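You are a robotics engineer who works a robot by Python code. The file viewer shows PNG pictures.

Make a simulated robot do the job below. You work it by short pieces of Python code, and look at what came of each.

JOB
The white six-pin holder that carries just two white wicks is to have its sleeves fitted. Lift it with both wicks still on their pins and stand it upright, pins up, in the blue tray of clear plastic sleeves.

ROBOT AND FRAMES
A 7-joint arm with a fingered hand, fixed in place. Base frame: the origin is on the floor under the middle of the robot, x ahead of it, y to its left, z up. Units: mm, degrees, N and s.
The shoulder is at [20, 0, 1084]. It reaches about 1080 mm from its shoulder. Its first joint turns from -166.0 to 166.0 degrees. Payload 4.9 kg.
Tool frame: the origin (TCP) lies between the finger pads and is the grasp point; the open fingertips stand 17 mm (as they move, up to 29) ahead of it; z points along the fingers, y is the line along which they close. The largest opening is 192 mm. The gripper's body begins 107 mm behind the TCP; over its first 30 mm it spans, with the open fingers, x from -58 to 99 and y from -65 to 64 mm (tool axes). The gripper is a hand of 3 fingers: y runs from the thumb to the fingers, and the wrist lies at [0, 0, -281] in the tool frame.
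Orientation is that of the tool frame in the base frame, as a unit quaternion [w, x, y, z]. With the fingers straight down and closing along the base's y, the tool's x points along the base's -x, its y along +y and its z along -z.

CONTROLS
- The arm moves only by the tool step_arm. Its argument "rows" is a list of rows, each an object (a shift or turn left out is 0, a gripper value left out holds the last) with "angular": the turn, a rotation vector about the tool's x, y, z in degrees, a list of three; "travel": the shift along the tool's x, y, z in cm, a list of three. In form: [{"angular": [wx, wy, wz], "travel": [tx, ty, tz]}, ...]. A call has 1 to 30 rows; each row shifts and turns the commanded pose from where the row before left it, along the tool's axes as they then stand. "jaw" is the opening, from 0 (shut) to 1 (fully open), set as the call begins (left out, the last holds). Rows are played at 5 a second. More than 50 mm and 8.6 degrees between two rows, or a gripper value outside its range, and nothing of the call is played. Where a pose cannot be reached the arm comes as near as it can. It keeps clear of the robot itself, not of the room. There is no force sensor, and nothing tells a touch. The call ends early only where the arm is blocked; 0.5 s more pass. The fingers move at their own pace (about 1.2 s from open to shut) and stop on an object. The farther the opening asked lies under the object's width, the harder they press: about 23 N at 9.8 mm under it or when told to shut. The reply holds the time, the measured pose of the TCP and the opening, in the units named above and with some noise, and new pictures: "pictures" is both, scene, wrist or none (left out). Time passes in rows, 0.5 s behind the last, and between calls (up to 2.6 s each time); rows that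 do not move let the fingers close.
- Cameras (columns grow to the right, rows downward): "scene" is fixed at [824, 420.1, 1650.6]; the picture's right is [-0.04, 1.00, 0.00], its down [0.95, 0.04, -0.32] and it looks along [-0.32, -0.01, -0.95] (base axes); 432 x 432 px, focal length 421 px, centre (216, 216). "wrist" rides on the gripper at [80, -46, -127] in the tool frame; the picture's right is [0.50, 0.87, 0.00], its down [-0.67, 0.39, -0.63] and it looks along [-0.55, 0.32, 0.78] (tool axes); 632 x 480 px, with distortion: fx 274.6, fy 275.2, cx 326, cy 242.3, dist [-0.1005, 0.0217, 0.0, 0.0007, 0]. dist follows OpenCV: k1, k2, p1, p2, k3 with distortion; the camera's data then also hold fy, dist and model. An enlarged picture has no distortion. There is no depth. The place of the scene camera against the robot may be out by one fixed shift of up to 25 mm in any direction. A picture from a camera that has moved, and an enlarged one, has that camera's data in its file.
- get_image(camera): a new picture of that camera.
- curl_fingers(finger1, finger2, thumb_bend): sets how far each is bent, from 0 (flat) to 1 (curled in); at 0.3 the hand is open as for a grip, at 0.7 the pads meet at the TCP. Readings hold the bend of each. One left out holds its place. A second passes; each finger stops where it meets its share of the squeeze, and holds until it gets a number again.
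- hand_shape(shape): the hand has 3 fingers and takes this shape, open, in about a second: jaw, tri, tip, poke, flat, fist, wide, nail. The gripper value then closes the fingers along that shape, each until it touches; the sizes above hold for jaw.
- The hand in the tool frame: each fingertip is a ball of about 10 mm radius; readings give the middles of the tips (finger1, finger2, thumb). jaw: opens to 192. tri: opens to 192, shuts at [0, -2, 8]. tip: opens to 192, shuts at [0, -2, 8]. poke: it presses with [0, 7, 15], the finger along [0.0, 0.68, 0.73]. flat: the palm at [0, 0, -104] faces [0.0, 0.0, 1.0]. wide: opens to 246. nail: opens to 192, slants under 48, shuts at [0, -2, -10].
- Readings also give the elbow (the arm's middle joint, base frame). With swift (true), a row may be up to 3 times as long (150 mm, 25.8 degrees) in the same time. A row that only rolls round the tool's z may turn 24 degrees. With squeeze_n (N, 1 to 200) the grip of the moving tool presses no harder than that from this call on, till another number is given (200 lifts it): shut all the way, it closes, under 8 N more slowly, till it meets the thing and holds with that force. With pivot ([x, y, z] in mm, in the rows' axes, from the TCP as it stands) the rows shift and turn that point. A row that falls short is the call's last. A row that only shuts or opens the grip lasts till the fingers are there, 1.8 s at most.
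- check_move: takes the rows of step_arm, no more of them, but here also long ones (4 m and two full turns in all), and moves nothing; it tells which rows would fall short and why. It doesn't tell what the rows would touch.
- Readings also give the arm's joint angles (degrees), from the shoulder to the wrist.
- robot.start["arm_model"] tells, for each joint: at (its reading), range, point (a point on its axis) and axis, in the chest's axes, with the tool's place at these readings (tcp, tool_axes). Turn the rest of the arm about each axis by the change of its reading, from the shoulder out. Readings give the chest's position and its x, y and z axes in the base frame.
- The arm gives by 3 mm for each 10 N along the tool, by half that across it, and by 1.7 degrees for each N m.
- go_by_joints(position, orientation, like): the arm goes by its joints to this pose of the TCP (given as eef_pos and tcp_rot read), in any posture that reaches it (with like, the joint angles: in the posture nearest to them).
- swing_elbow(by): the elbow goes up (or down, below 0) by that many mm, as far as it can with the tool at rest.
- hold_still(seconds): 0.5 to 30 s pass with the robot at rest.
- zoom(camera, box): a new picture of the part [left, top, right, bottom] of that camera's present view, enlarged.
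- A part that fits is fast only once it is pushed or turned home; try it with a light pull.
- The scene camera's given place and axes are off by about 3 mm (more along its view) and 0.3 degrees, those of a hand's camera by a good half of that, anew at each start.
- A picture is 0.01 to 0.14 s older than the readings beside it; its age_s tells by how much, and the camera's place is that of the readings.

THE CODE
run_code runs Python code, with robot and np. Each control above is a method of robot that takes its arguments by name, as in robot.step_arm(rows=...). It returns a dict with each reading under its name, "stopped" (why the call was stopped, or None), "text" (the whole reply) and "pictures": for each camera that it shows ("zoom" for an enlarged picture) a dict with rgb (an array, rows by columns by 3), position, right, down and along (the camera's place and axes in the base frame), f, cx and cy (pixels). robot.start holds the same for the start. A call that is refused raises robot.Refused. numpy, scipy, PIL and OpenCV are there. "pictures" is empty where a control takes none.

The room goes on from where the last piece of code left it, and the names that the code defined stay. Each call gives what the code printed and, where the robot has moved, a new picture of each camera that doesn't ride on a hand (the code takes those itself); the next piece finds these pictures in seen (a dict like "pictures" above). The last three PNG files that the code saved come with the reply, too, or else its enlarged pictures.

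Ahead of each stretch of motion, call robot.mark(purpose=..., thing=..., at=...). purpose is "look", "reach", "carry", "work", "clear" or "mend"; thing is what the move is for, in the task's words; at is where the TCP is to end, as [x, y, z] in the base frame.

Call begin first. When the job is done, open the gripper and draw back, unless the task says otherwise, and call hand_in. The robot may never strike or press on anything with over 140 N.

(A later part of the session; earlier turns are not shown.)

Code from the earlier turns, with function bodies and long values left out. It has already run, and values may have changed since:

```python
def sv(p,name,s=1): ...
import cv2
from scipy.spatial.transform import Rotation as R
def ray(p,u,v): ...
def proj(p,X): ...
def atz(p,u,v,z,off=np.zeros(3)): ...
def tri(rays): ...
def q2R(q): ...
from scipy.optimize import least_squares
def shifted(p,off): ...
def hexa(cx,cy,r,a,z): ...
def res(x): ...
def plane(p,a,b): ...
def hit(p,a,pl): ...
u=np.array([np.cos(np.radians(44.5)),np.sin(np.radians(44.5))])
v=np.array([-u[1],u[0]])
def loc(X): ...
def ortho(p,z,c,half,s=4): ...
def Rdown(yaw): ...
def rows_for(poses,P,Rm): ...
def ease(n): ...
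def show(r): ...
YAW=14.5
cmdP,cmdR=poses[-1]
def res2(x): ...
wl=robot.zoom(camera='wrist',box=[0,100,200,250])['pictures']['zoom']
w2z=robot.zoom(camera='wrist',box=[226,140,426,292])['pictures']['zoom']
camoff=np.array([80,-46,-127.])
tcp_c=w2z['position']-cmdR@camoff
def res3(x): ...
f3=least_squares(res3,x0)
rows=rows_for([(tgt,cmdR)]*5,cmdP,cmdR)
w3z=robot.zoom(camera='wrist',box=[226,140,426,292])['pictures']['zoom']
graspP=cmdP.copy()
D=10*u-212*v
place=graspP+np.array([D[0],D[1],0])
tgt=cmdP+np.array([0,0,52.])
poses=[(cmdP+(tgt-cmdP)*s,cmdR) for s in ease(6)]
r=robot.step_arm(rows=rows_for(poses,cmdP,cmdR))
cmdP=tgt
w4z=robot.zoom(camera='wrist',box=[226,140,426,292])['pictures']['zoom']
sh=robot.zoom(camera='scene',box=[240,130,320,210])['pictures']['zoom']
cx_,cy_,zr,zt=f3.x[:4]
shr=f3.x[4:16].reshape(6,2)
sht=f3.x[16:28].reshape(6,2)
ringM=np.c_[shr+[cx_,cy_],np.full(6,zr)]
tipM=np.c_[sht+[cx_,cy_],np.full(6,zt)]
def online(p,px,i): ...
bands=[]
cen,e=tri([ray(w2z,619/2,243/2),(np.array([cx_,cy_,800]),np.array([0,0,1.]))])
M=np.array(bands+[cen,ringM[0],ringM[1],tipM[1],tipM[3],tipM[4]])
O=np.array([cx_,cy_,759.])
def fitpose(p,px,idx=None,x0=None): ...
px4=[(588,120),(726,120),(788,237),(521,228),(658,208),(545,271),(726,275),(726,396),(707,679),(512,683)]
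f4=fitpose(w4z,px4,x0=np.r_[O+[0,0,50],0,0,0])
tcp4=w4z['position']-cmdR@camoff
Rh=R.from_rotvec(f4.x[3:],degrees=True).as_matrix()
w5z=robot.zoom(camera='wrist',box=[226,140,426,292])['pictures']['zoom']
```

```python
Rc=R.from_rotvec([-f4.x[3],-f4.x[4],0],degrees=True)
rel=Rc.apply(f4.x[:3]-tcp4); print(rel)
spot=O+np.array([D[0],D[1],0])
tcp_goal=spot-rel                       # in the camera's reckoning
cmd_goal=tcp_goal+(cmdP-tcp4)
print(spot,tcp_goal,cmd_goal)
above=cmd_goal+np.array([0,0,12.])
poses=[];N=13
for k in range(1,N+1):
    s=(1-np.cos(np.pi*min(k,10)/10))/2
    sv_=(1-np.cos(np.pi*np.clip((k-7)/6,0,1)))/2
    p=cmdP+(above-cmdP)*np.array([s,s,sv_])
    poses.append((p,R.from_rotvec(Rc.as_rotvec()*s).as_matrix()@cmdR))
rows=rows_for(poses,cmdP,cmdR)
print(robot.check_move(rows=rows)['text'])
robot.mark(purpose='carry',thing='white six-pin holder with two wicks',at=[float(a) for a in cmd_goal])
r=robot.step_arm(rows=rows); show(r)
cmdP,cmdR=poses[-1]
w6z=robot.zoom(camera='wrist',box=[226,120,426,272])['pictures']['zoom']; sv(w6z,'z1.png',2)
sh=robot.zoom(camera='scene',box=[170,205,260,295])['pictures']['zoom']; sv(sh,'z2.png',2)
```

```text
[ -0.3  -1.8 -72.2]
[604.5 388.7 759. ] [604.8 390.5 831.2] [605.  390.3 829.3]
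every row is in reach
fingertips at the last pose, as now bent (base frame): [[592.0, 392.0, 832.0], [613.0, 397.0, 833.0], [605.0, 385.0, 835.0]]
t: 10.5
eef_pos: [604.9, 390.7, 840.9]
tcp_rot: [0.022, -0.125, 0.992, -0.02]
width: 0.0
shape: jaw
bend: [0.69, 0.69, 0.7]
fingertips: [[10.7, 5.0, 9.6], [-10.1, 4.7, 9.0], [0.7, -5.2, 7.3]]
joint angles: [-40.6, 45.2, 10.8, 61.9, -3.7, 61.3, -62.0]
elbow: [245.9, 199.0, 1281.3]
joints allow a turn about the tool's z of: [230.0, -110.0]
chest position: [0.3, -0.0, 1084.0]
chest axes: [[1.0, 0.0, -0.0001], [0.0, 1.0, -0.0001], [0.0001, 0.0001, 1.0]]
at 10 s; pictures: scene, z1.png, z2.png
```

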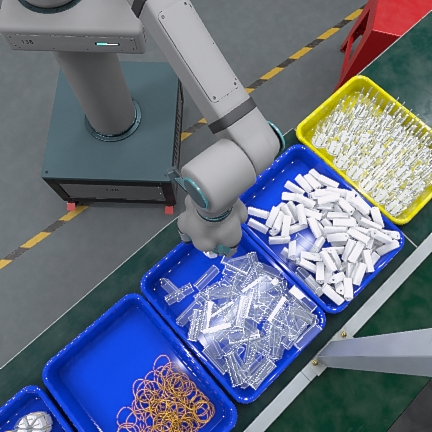

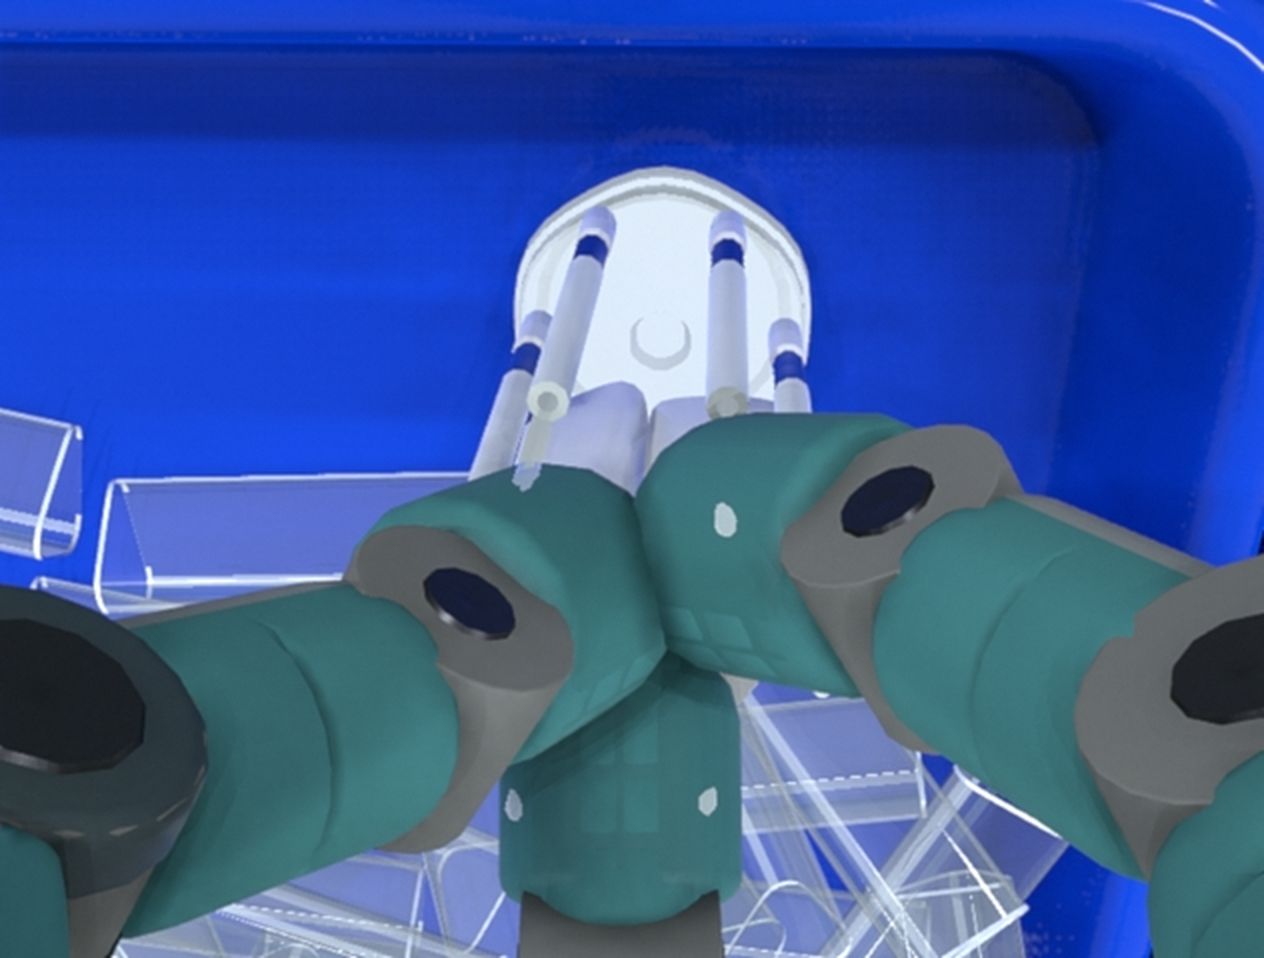

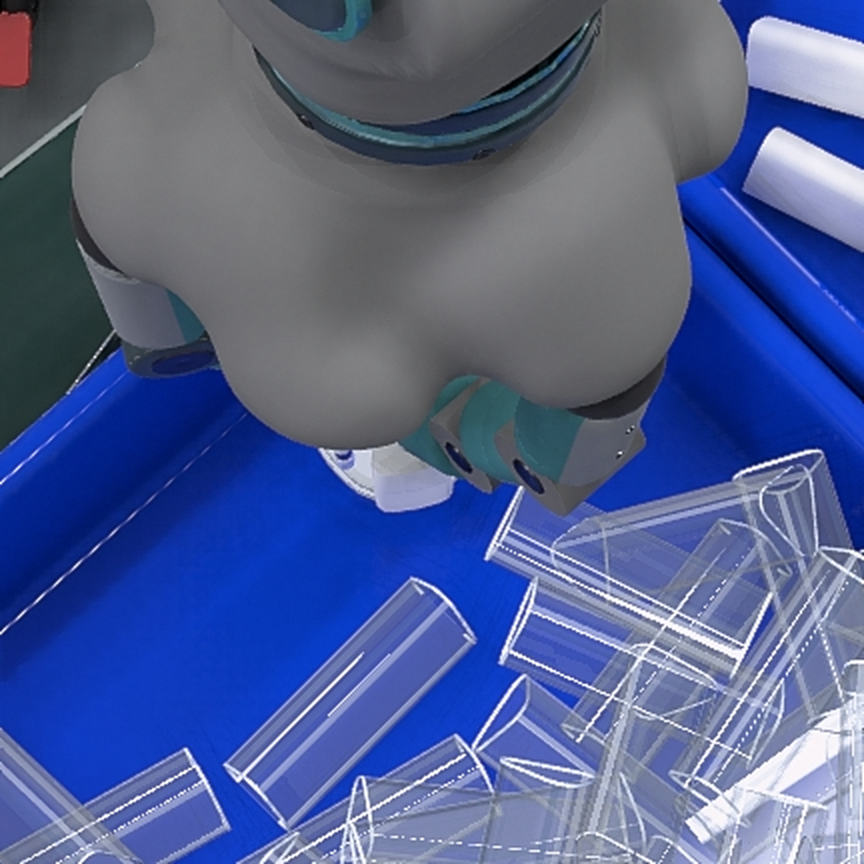

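```python
px6=[(592,248),(728,249),(789,366),(524,357),(660,339),(548,401),(727,404),(726,524),(708,805),(514,809)]
f6=fitpose(w6z,px6,x0=np.r_[spot+[0,0,12],0,0,0]);print(f6.x,f6.fun)
print(loc(f6.x[:3]), w6z['position']-cmdR@camoff)
# floor height of the sleeve tray from the lying sleeve's lower corners, two wrist views and the scene
print(tri([ray(w6z,118/2,482/2),ray(wl,440/2,614/2)]))
print(tri([ray(w6z,78/2,427/2),ray(wl,405/2,575/2)]))
# rim heights: inner edge of both trays seen from the wrist
for p,pts in [(w2z,[(100,80),(1200,72)]),(w6z,[(100,44),(900,47)])]:
    print([loc(atz(p,a/2,b/2,787)) for a,b in pts])
print([loc(atz(w6z,a/2,b/2,760)) for a,b in [(100,135),(1000,150),(1095,200),(1060,450)]])
print([loc(atz(w2z,a/2,b/2,760)) for a,b in [(100,150),(1000,140)]])
```

```text
[602.6 390.4 769.3   0.2   0.1  -0.6] [-0.3 -0.4 -0.4  0.7 -0.2  0.3  1.3  0.3 -0.3 -0.6 -0.2 -1.1 -0.2 -0.2
  0.3  0.4 -0.9 -0.1  0.9  0.8]
[  12.  -208.2  769.3] [603.1 391.7 841.6]
(array([680.8, 356.5, 757.5]), [0.7736237229781716, 0.7736237229780792])
(array([680.3, 347.9, 753.5]), [0.9577382082569458, 0.9577382082569641])
[array([-28.3, -50.6, 787. ]), array([-28.9,  61. , 787. ])]
[array([ -26.7, -266.2,  787. ]), array([ -27.8, -183. ,  787. ])]
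[array([  -7.8, -278.4,  760. ]), array([  -8.1, -167.2,  760. ]), array([  -2.3, -154.8,  760. ]), array([  32.3, -153.5,  760. ])]
[array([ -9.6, -60.9, 760. ]), array([-10.6,  47.8, 760. ])]
at 10 s; pictures: none, as the robot has not moved
```

```python
tgt=cmdP+np.array([0,0,-11.3])
poses=[(cmdP+(tgt-cmdP)*s,cmdR) for s in ease(4)]
r=robot.step_arm(rows=rows_for(poses,cmdP,cmdR)); show(r)
cmdP=tgt
w7z=robot.zoom(camera='wrist',box=[226,120,426,272])['pictures']['zoom']; sv(w7z,'z1.png',2)
# track the holder's marks to see whether the floor has pushed it up in the grip
def track(pa,pb,pts,h=14,s=40):
    A=cv2.resize(np.asarray(pa['rgb']).astype(np.uint8),None,fx=2,fy=2,interpolation=cv2.INTER_CUBIC);B=cv2.resize(np.asarray(pb['rgb']).astype(np.uint8),None,fx=2,fy=2,interpolation=cv2.INTER_CUBIC)
    out=[]
    for x,y in pts:
        x=int(x);y=int(y);h2=2*h
        m=cv2.matchTemplate(B[y-h2-s:y+h2+s,x-h2-s:x+h2+s],A[y-h2:y+h2,x-h2:x+h2],cv2.TM_CCOEFF_NORMED)
        j,i=np.unravel_index(m.argmax(),m.shape);out.append((x+i-s,y+j-s))
    return out
px7=track(w6z,w7z,px6);print(np.array(px7)-px6)
f7=fitpose(w7z,px7,x0=np.r_[spot,0,0,0]);print(f7.x,f7.fun,w7z['position']-cmdR@camoff)
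```

```text
t: 11.5
eef_pos: [603.5, 390.4, 830.2]
tcp_rot: [0.022, -0.126, 0.992, -0.019]
width: 0.0
shape: jaw
bend: [0.69, 0.69, 0.7]
fingertips: [[10.7, 5.0, 9.6], [-11.4, 6.4, 8.8], [0.7, -5.2, 7.3]]
joint angles: [-40.7, 45.6, 11.2, 62.0, -3.8, 60.3, -62.0]
elbow: [250.3, 197.7, 1277.4]
joints allow a turn about the tool's z of: [230.0, -110.0]
chest position: [0.3, -0.0, 1084.0]
chest axes: [[1.0, 0.0, -0.0001], [0.0, 1.0, -0.0001], [0.0001, 0.0001, 1.0]]
[[-3  2]
 [-2  1]
 [-1  0]
 [-2  2]
 [-2  1]
 [-2  3]
 [-1  1]
 [ 0  3]
 [ 0  3]
 [ 1  3]]
[603.6 388.1 759.    0.   -0.   -0.4] [ 0.  -0.6 -0.5  0.6 -0.5  0.5  1.3  0.2 -0.2 -0.5 -0.  -1.3 -0.3  0.2
  0.1  0.2 -0.5 -0.3  0.7  1.1] [603.8 389.3 830.7]
at 12 s; pictures: scene, z1.png
```

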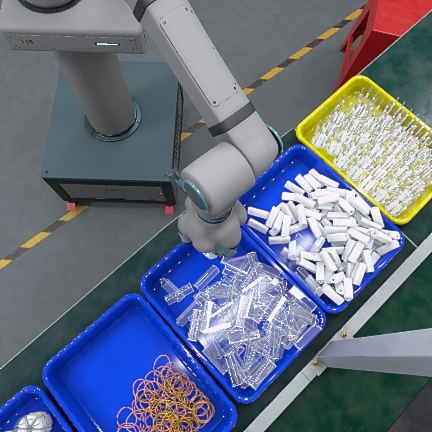

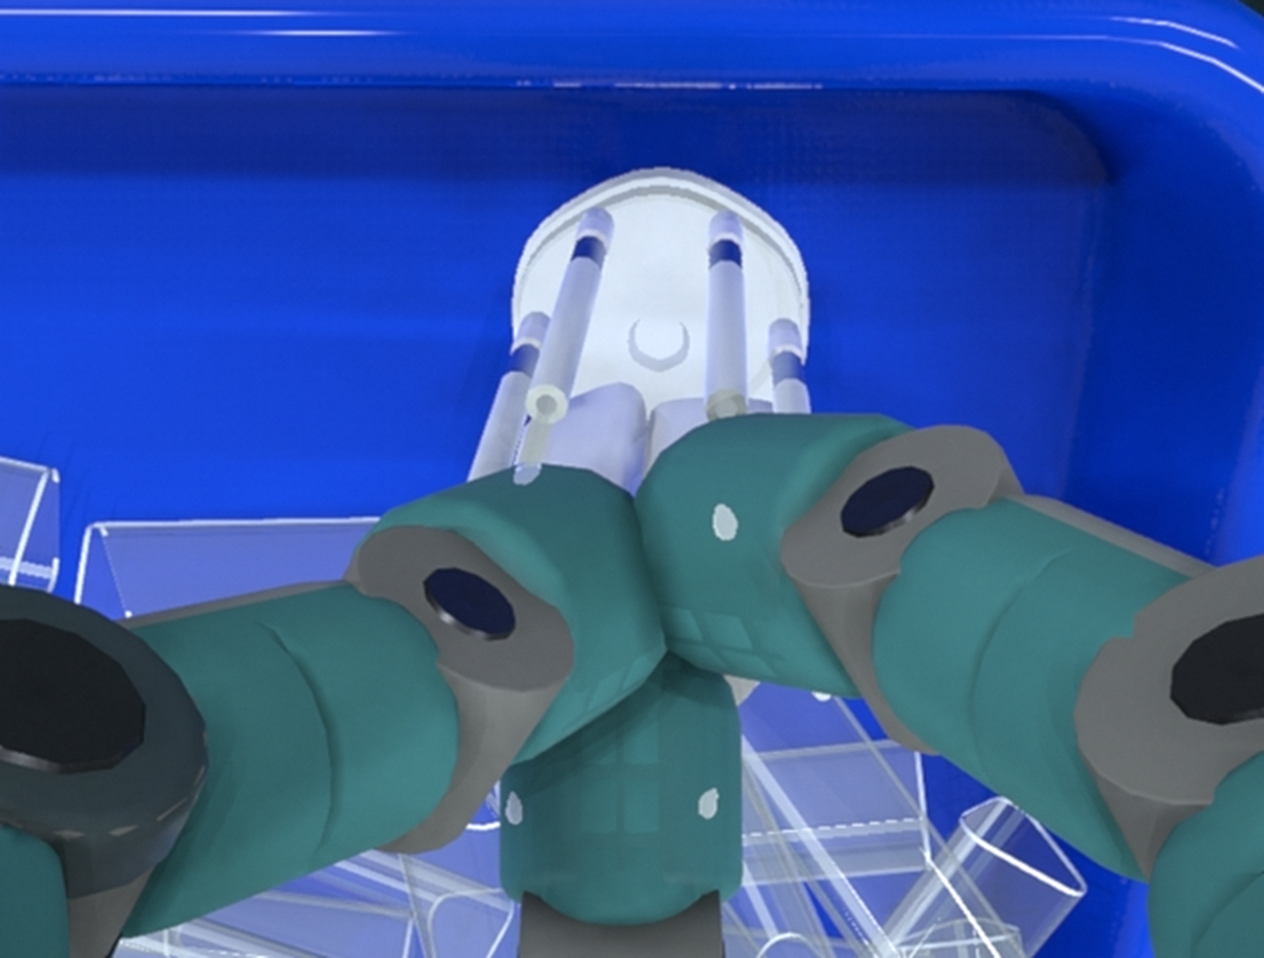

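```python
robot.mark(purpose='clear',thing='white six-pin holder with two wicks',at=[float(cmdP[0]),float(cmdP[1]),930.0])
r=robot.step_arm(rows=[{'travel':[0,0,0],'angular':[0,0,0]}]*3,jaw=0.14); show(r)
w8z=robot.zoom(camera='wrist',box=[226,120,426,272])['pictures']['zoom']; sv(w8z,'z1.png',2)
```

```text
t: 13.4
eef_pos: [603.4, 388.9, 830.3]
tcp_rot: [0.023, -0.126, 0.992, -0.019]
width: 26.7
shape: jaw
bend: [0.64, 0.64, 0.65]
fingertips: [[19.9, 11.9, 8.0], [-20.9, 12.3, 8.4], [0.2, -24.5, 8.8]]
joint angles: [-40.6, 45.6, 11.3, 62.2, -3.8, 60.2, -62.0]
elbow: [250.3, 197.7, 1277.4]
joints allow a turn about the tool's z of: [230.0, -110.0]
chest position: [0.3, -0.0, 1084.0]
chest axes: [[1.0, 0.0, -0.0001], [0.0, 1.0, -0.0001], [0.0001, 0.0001, 1.0]]
at 13 s; pictures: scene, z1.png
```

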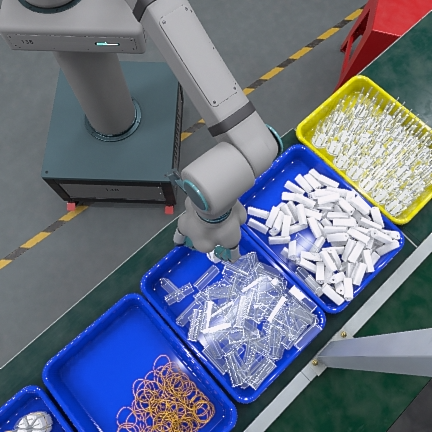

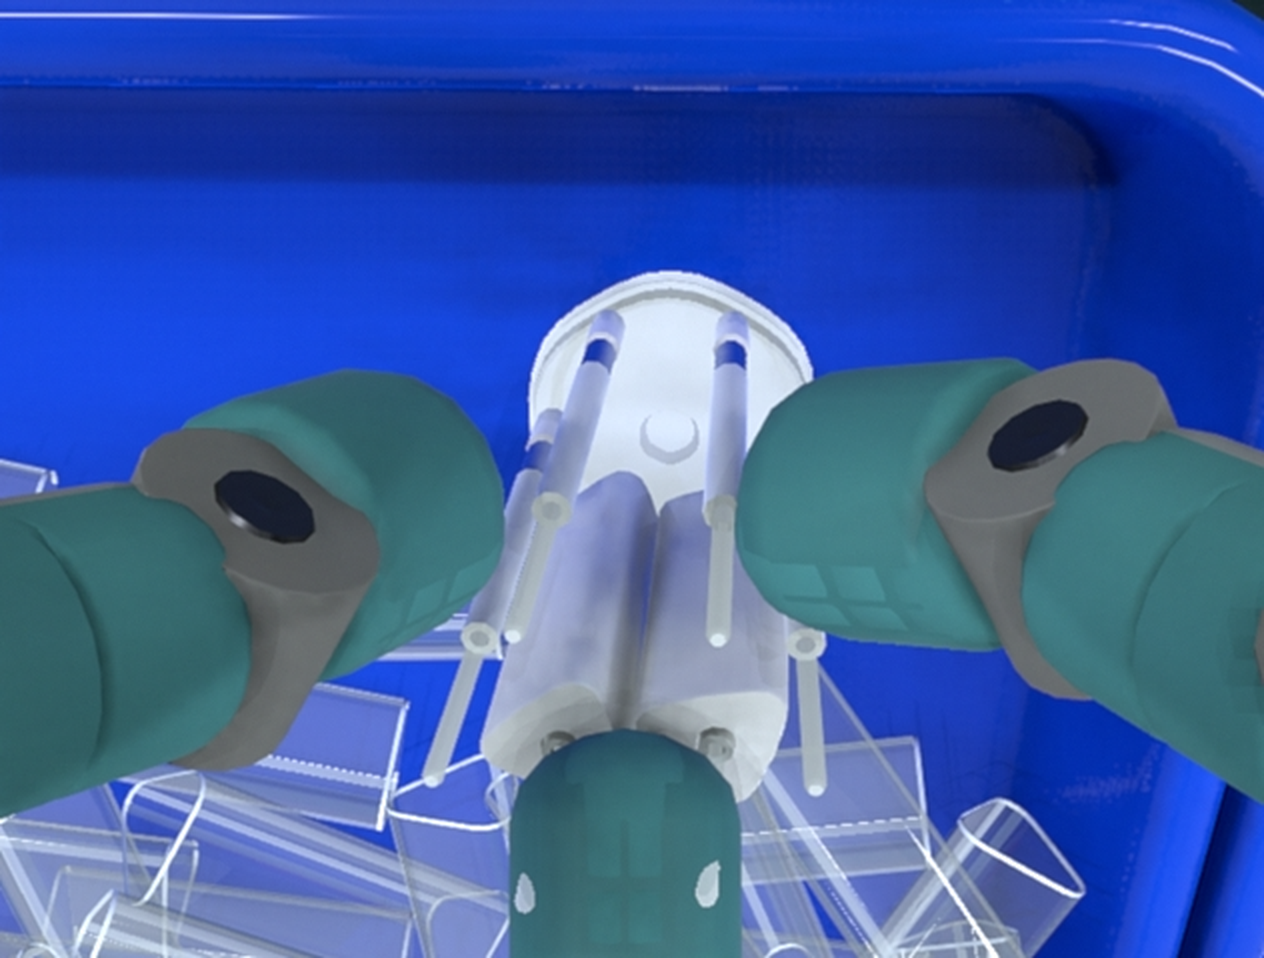

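```python
M=np.array(bands+[cen,ringM[0],ringM[1],ringM[2],ringM[5],tipM[0],tipM[1],tipM[2],tipM[5]])
px8=[(600,352),(731,353),(537,455),(668,436),(552,510),(722,513),(805,643),(479,639),(513,636),(718,639),(816,790),(432,780)]
idx=[0,1,3,4,5,6,7,8,9,10,11,12]
f8=fitpose(w8z,px8,idx,x0=np.r_[spot,0,0,0]);print(f8.x,f8.fun,loc(f8.x[:3]))
tcp8=w8z['position']-cmdR@camoff; print('tcp',tcp8,loc(tcp8))
Rh=R.from_rotvec(f8.x[3:],degrees=True).as_matrix()
def H(X,f=f8): return (X-O)@R.from_rotvec(f.x[3:],degrees=True).as_matrix().T+f.x[:3]
print('tips',np.array([loc(a) for a in H(tipM)]))
print('balls',np.array([loc(a) for a in np.array(r['fingertips'])@cmdR.T+tcp8]))
w8=robot.get_image(camera='wrist')['pictures']['wrist']; sv(w8,'w1.png',2)
sh8=robot.zoom(camera='scene',box=[170,205,260,295])['pictures']['zoom']; sv(sh8,'z2.png',2)
# finger joints from the hubs in the wrist pictures
def hub(p,px,ang,lat,Rm):
    o,d=ray(p,px[0]/2,px[1]/2); t=p['position']-Rm@camoff
    o=Rm.T@(o-t);d=Rm.T@d
    e=np.array([np.cos(np.radians(ang)),np.sin(np.radians(ang)),0]);n=np.array([-e[1],e[0],0])
    if o@n<0:n=-n
    X=o+d*(lat-o@n)/(d@n);return np.array([X@e,X[2]])
for lat in (9,10.5,12):
    print(lat,'r=24',hub(w8z,(264,505),-90,lat,cmdR),hub(w8z,(1038,435),30,lat,cmdR),'r=38',hub(w2z,(93,308),-90,lat,Rdown(YAW)),hub(w2z,(1222,228),30,lat,Rdown(YAW)),
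     'shut',hub(w7z,(469,603),-90,lat,cmdR),hub(w7z,(888,500),30,lat,cmdR))
```

```text
[612.5 397.7 761.2   1.7  -0.2   0.8] [-0.4 -0.  -0.3  0.1  0.8  0.6 -0.2 -0.9 -0.4  0.1  0.7  0.1  0.2  0.8
 -0.  -0.4  0.2 -0.3  0.1 -0.  -0.4 -0.5 -0.2  0.4] [  24.1 -210.   761.2]
tcp [604.2 388.8 831.4] [  12.  -210.5  831.4]
tips [[   6.2 -220.9  834. ]
 [   5.6 -202.4  834.4]
 [  22.2 -192.6  834.9]
 [  37.4 -202.5  835.1]
 [  39.6 -221.2  834.8]
 [  23.7 -229.6  834.3]]
balls [[   0.8 -190.7  822.1]
 [  36.4 -210.8  823.2]
 [  -0.3 -232.1  823.7]]
9 r=24 [ 37.5 -14.7] [42.3 -7.9] r=38 [ 50.7 -14.2] [57.2 -8. ] shut [ 19.9 -14.2] [29.8 -6.6]
10.5 r=24 [ 37.7 -17.1] [ 42.4 -10.4] r=38 [ 50.6 -16.6] [ 56.9 -10.5] shut [ 20.4 -16.6] [30.1 -9.1]
12 r=24 [ 37.9 -19.4] [ 42.5 -13. ] r=38 [ 50.5 -19. ] [ 56.7 -13.1] shut [ 21. -19.] [ 30.5 -11.7]
at 13 s; pictures: w1.png, z2.png
```

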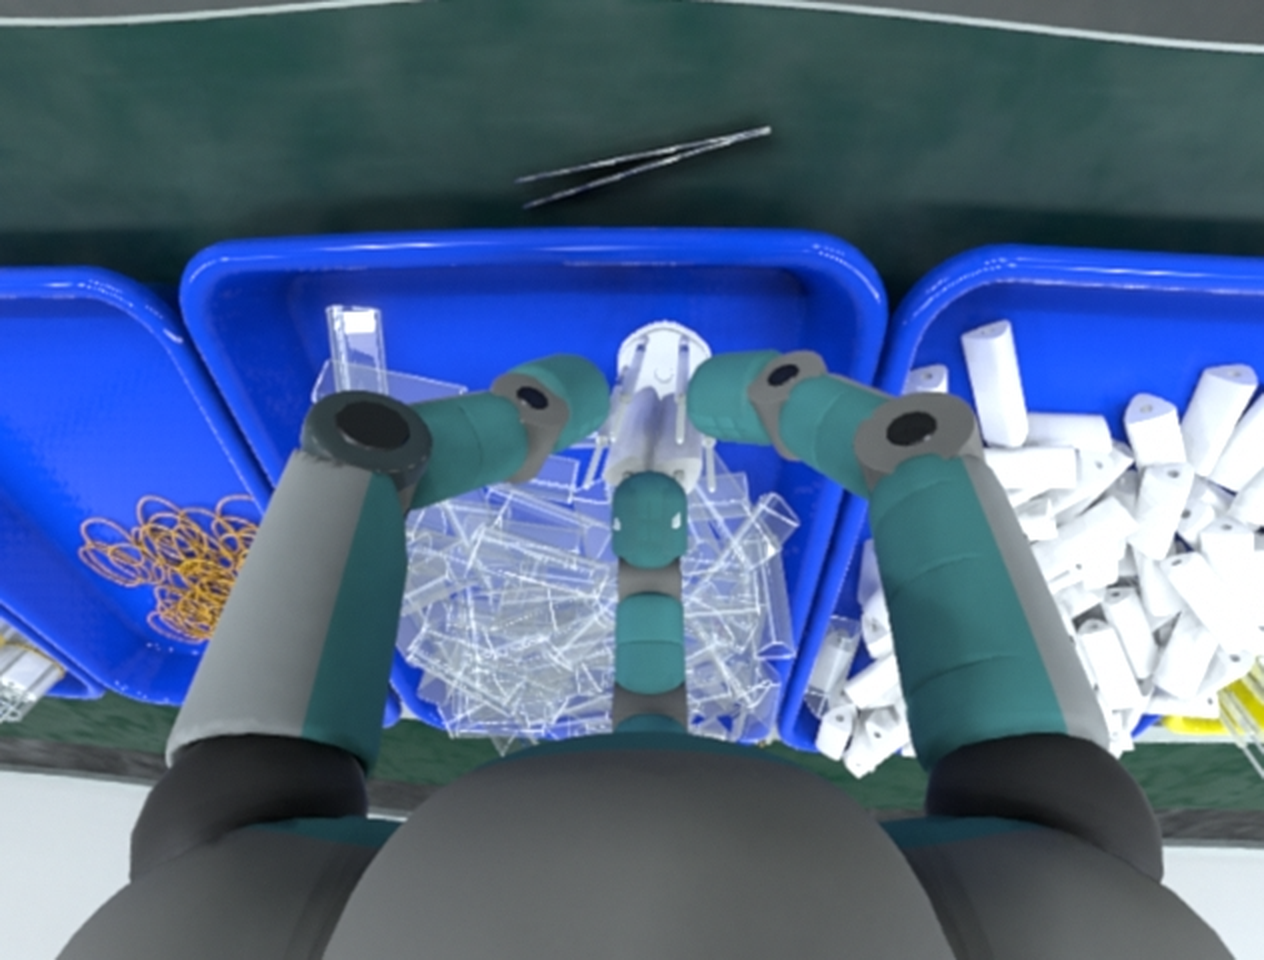

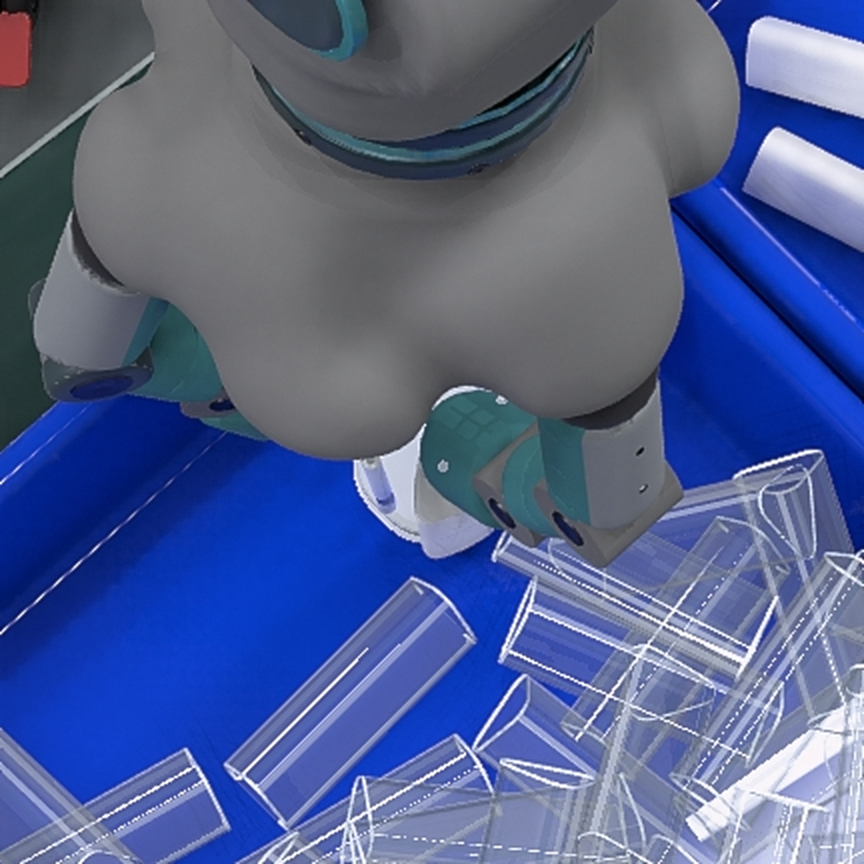

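```python
tgt=cmdP+np.r_[-7*u,0]
robot.mark(purpose='mend',thing='white six-pin holder with two wicks',at=[float(a) for a in tgt])
r=robot.step_arm(rows=rows_for([(cmdP+(tgt-cmdP)*s,cmdR) for s in ease(3)],cmdP,cmdR),squeeze_n=10); cmdP=tgt
print(r['eef_pos'],r['fingertips'])
r=robot.curl_fingers(finger2=0.67); show(r)
w9z=robot.zoom(camera='wrist',box=[226,120,426,272])['pictures']['zoom']; sv(w9z,'z1.png',2)
sh=robot.zoom(camera='scene',box=[170,205,260,295])['pictures']['zoom']; sv(sh,'z2.png',2)
```

```text
[599.4, 385.7, 831.0] [[19.9, 11.9, 8.0], [-19.8, 11.2, 8.2], [0.2, -24.5, 8.8]]
t: 15.3
eef_pos: [599.3, 385.6, 830.8]
tcp_rot: [0.023, -0.126, 0.992, -0.019]
width: 25.8
shape: fingers
bend: [0.64, 0.68, 0.65]
fingertips: [[19.9, 11.9, 8.0], [-13.0, 8.0, 7.1], [0.2, -24.5, 8.8]]
joint angles: [-40.6, 44.2, 11.8, 63.7, -3.8, 59.4, -61.9]
elbow: [246.0, 193.9, 1282.7]
chest position: [0.3, -0.0, 1084.0]
chest axes: [[1.0, 0.0, 0.0], [0.0, 1.0, -0.0001], [0.0, 0.0001, 1.0]]
at 16 s; pictures: scene, z1.png, z2.png
```

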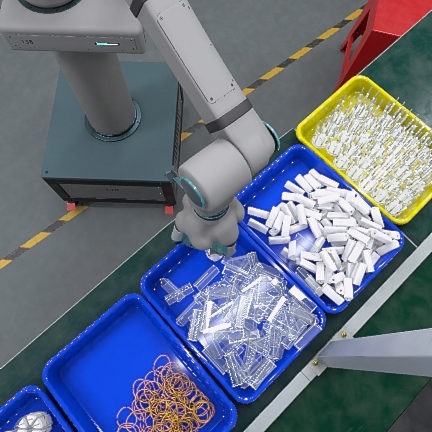

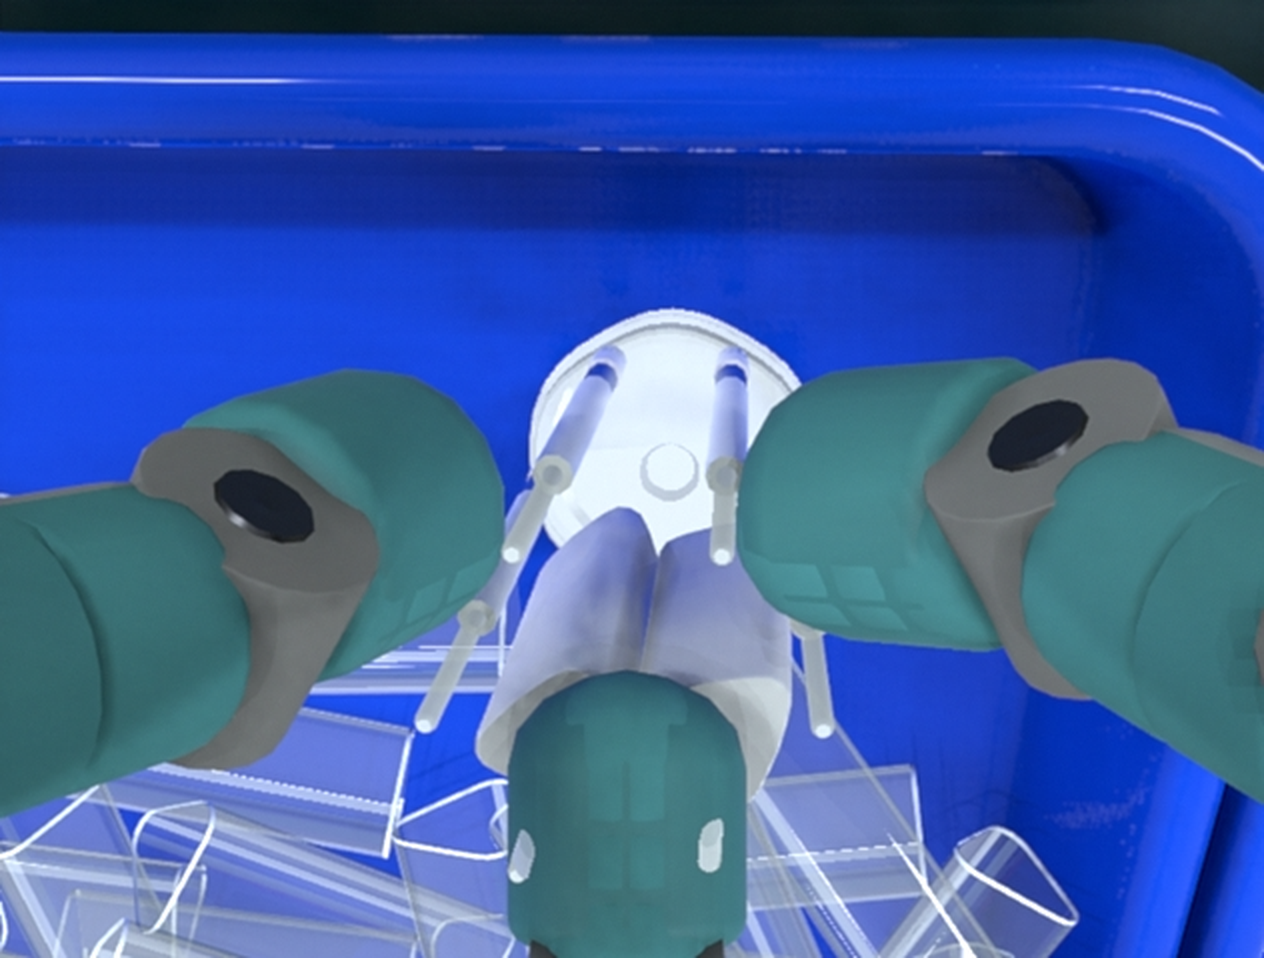

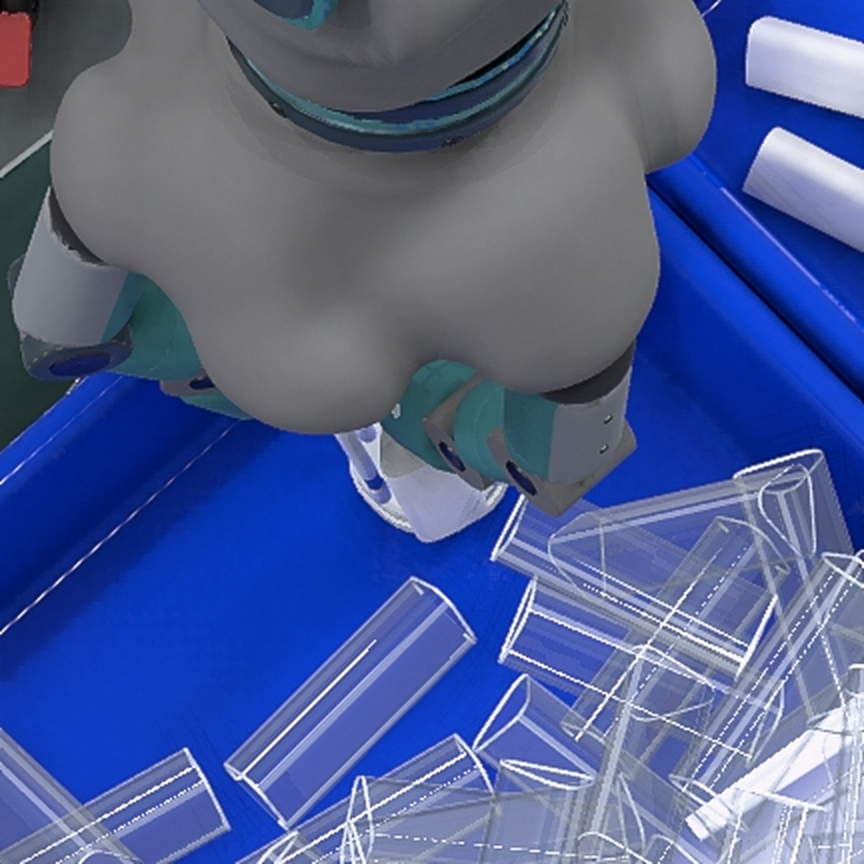

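```python
def report(p,px,idx,r,x0=None):
    f=fitpose(p,px,idx,x0=np.r_[spot,0,0,0])
    Rm=q2R(r['tcp_rot']); t=p['position']-cmdR@camoff
    rv=f.x[3:]
    print('base',loc(f.x[:3]),'tilt about u,v,z',np.array([rv[:2]@u,rv[:2]@v,rv[2]]),'res',np.abs(f.fun).max())
    print('tcp',loc(t))
    print('tips',np.array([loc(a) for a in H(tipM,f)]))
    print('balls',np.array([loc(a) for a in np.array(r['fingertips'])@cmdR.T+t]))
    a=np.radians(np.arange(0,360,10)); rim=O+np.c_[20*np.cos(a),20*np.sin(a),0*a]
    print('lowest',H(rim,f)[:,2].min())
    return f
px9=[(602,373),(732,372),(668,471),(553,471),(724,474),(476,617),(512,554),(722,556),(823,731),(424,724)]
f9=report(w9z,px9,[0,1,4,5,6,8,9,10,11,12],r)
```

```text
base [  22.4 -207.8  764.8] tilt about u,v,z [  1.2 -10.6   0.9] res 1.6782100765707924
tcp [   6.8 -208.7  832.5]
tips [[  -7.  -219.   833.7]
 [  -7.7 -200.5  834. ]
 [   8.6 -190.7  837.3]
 [  23.5 -200.6  839.9]
 [  25.8 -219.4  839.9]
 [  10.1 -227.7  836.8]]
balls [[  -4.4 -189.   823.2]
 [  22.1 -208.7  825.5]
 [  -5.6 -230.3  824.8]]
lowest 761.0891265764449
at 16 s; pictures: none, as the robot has not moved
```

```python
vec=np.array([24.3,68.4]); poses=[]
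for s in ease(4):
    a=np.radians(10.4*s); w_=np.array([vec[0]*np.cos(a)+vec[1]*np.sin(a),vec[1]*np.cos(a)-vec[0]*np.sin(a)])-vec
    poses.append((cmdP+np.r_[w_[0]*u,w_[1]],cmdR))
robot.mark(purpose='mend',thing='white six-pin holder with two wicks',at=[float(a) for a in poses[-1][0]])
r=robot.step_arm(rows=rows_for(poses,cmdP,cmdR)); cmdP=poses[-1][0]; show(r)
w10z=robot.zoom(camera='wrist',box=[226,120,426,272])['pictures']['zoom']; sv(w10z,'z1.png',2)
sh=robot.zoom(camera='scene',box=[170,205,260,295])['pictures']['zoom']; sv(sh,'z2.png',2)
```

```text
t: 16.7
eef_pos: [607.1, 395.0, 825.5]
tcp_rot: [0.023, -0.126, 0.992, -0.019]
width: 26.2
shape: fingers
bend: [0.64, 0.68, 0.65]
fingertips: [[21.0, 12.4, 8.0], [-13.3, 8.7, 6.9], [0.2, -24.5, 8.8]]
joint angles: [-40.7, 47.1, 10.9, 60.6, -3.8, 60.6, -62.0]
elbow: [255.5, 200.3, 1269.4]
joints allow a turn about the tool's z of: [230.0, -110.0]
chest position: [0.2, -0.0, 1084.0]
chest axes: [[1.0, 0.0, 0.0], [0.0, 1.0, -0.0001], [0.0, 0.0001, 1.0]]
at 17 s; pictures: scene, z1.png, z2.png
```

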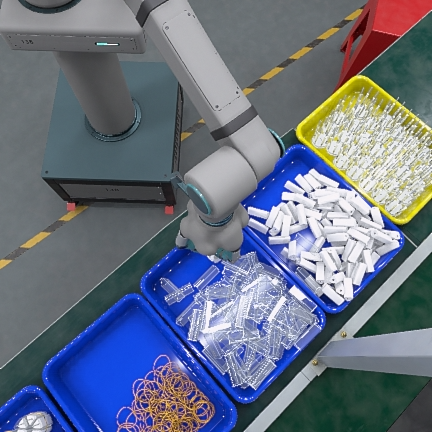

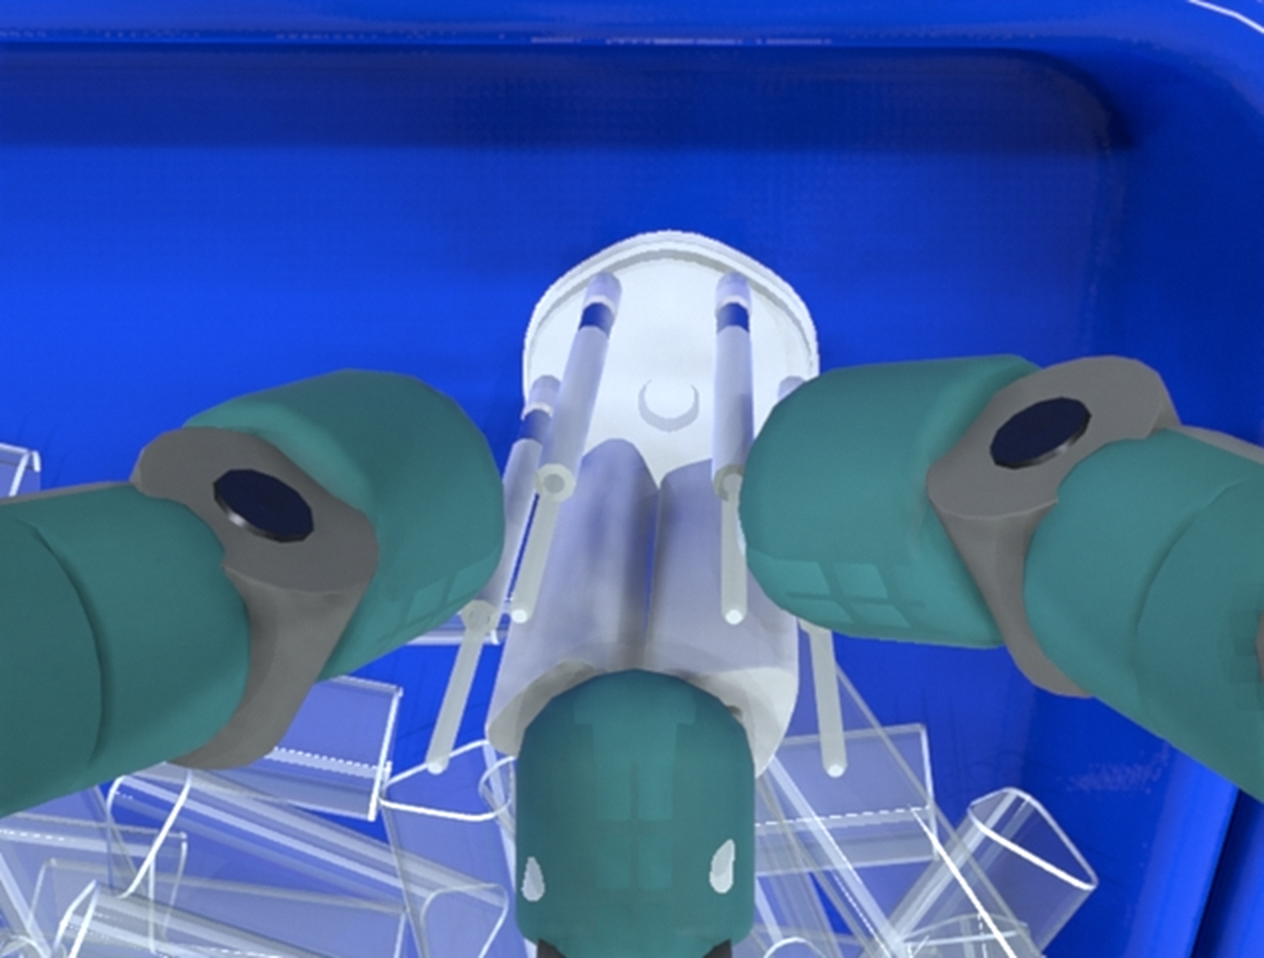

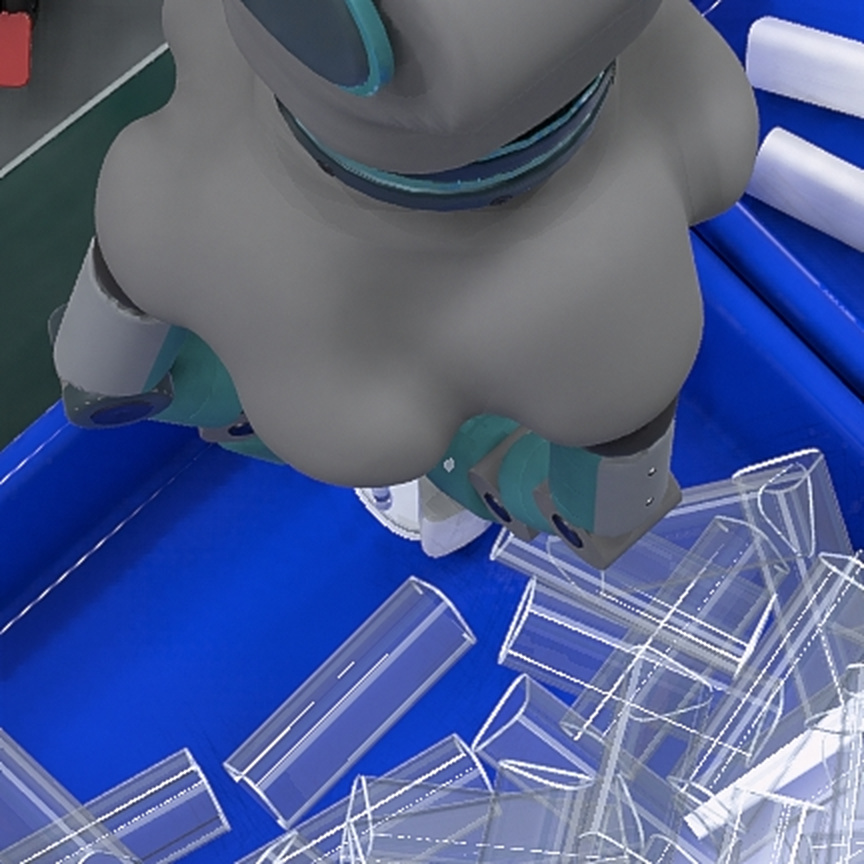

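```python
px10=[(597,317),(733,317),(534,425),(668,401),(555,482),(733,484),(479,616),(520,614),(734,616),(835,770),(436,767)]
f10=report(w10z,px10,[0,1,3,4,5,6,8,9,10,11,12],r)
```

```text
base [  24.3 -208.4  759. ] tilt about u,v,z [ 0.1 -0.2  0.8] res 0.4298946420072127
tcp [  18.8 -209.   825.7]
tips [[   7.9 -218.1  832.4]
 [   7.3 -199.6  832.4]
 [  23.9 -189.8  832.5]
 [  39.1 -199.7  832.5]
 [  41.3 -218.5  832.5]
 [  25.3 -226.8  832.4]]
balls [[   6.9 -188.3  816.3]
 [  34.7 -208.5  818.9]
 [   6.5 -230.6  818. ]]
lowest 758.9385459185617
at 17 s; pictures: none, as the robot has not moved
```

```python
r=robot.curl_fingers(finger1=0.662,thumb_bend=0.672); show(r)
w11z=robot.zoom(camera='wrist',box=[226,120,426,272])['pictures']['zoom']; sv(w11z,'z1.png',2)
```

```text
t: 17.6
eef_pos: [607.0, 394.6, 825.5]
tcp_rot: [0.023, -0.126, 0.992, -0.019]
width: 19.9
shape: fingers
bend: [0.64, 0.68, 0.68]
fingertips: [[17.2, 11.7, 9.4], [-13.3, 8.7, 6.9], [0.5, -17.6, 10.3]]
joint angles: [-40.7, 47.1, 10.9, 60.6, -3.8, 60.5, -62.0]
elbow: [255.5, 200.3, 1269.4]
chest position: [0.2, -0.0, 1084.0]
chest axes: [[1.0, 0.0, 0.0], [0.0, 1.0, -0.0001], [0.0, 0.0001, 1.0]]
at 18 s; pictures: scene, z1.png
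```

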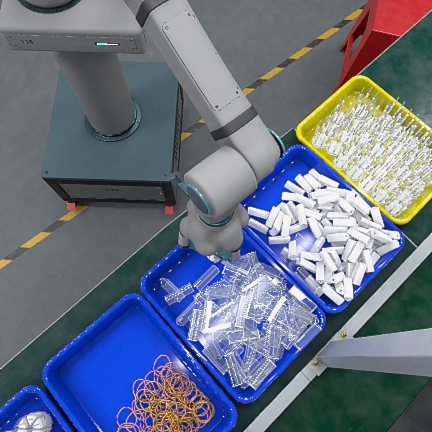

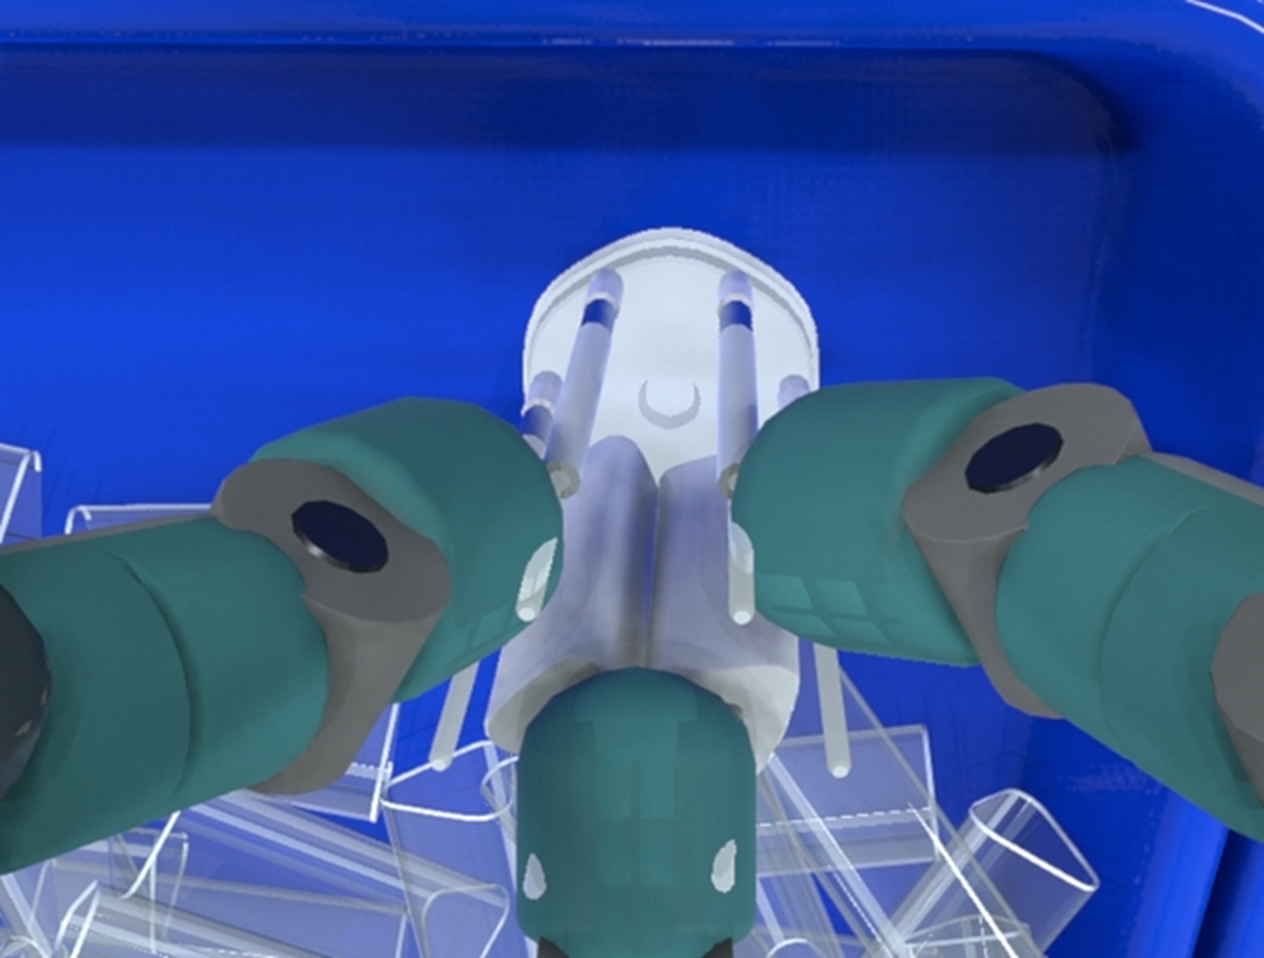

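```python
tgt=cmdP+np.r_[-13*u,0]
robot.mark(purpose='mend',thing='white six-pin holder with two wicks',at=[float(a) for a in tgt])
path=[(0,2),(0,3.5),(-4,3.8),(-9.5,3.8),(-13,3.2),(-13,1.2),(-13,0)]
poses=[(cmdP+np.r_[a*u,b],cmdR) for a,b in path]
r=robot.step_arm(rows=rows_for(poses,cmdP,cmdR)); cmdP=tgt; show(r)
w12z=robot.zoom(camera='wrist',box=[226,120,426,272])['pictures']['zoom']; sv(w12z,'z1.png',2)
sh=robot.zoom(camera='scene',box=[170,205,260,295])['pictures']['zoom']; sv(sh,'z2.png',2)
px11=[(599,313),(735,314),(669,399),(527,613),(741,616),(840,770),(440,764)]
px12=track(w11z,w12z,px11,h=10,s=30);print(np.array(px12)-px11)
f12=report(w12z,px12,[0,1,4,9,10,11,12],r)
```

```text
t: 19.2
eef_pos: [597.2, 383.4, 827.1]
tcp_rot: [0.023, -0.126, 0.992, -0.019]
width: 19.2
shape: fingers
bend: [0.64, 0.67, 0.68]
fingertips: [[17.5, 13.0, 9.2], [-12.9, 8.3, 8.2], [-0.3, -16.2, 8.5]]
joint angles: [-40.6, 44.0, 12.2, 64.1, -3.8, 58.8, -61.9]
elbow: [247.3, 193.1, 1281.0]
joints allow a turn about the tool's z of: [230.0, -110.0]
chest position: [0.2, -0.0, 1084.0]
chest axes: [[1.0, 0.0, 0.0], [0.0, 1.0, -0.0001], [0.0, 0.0001, 1.0]]
[[ -7  -8]
 [ -7  -4]
 [-13  -7]
 [ 14   0]
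 [ 15   2]
 [  6   2]
 [  5  -2]]
base [   8.1 -209.   759.8] tilt about u,v,z [-1.9  0.7 -1.9] res 0.33372044391342115
tcp [   4.3 -208.2  826.5]
tips [[  -7.5 -215.3  833.7]
 [  -7.3 -196.8  833. ]
 [   9.8 -187.8  832.5]
 [  24.4 -198.4  832.7]
 [  25.8 -217.2  833.3]
 [   9.4 -224.8  833.8]]
balls [[  -4.3 -188.8  816. ]
 [  19.7 -208.   818.4]
 [  -3.5 -222.9  818.7]]
lowest 759.0757876411739
at 19 s; pictures: scene, z1.png, z2.png
```

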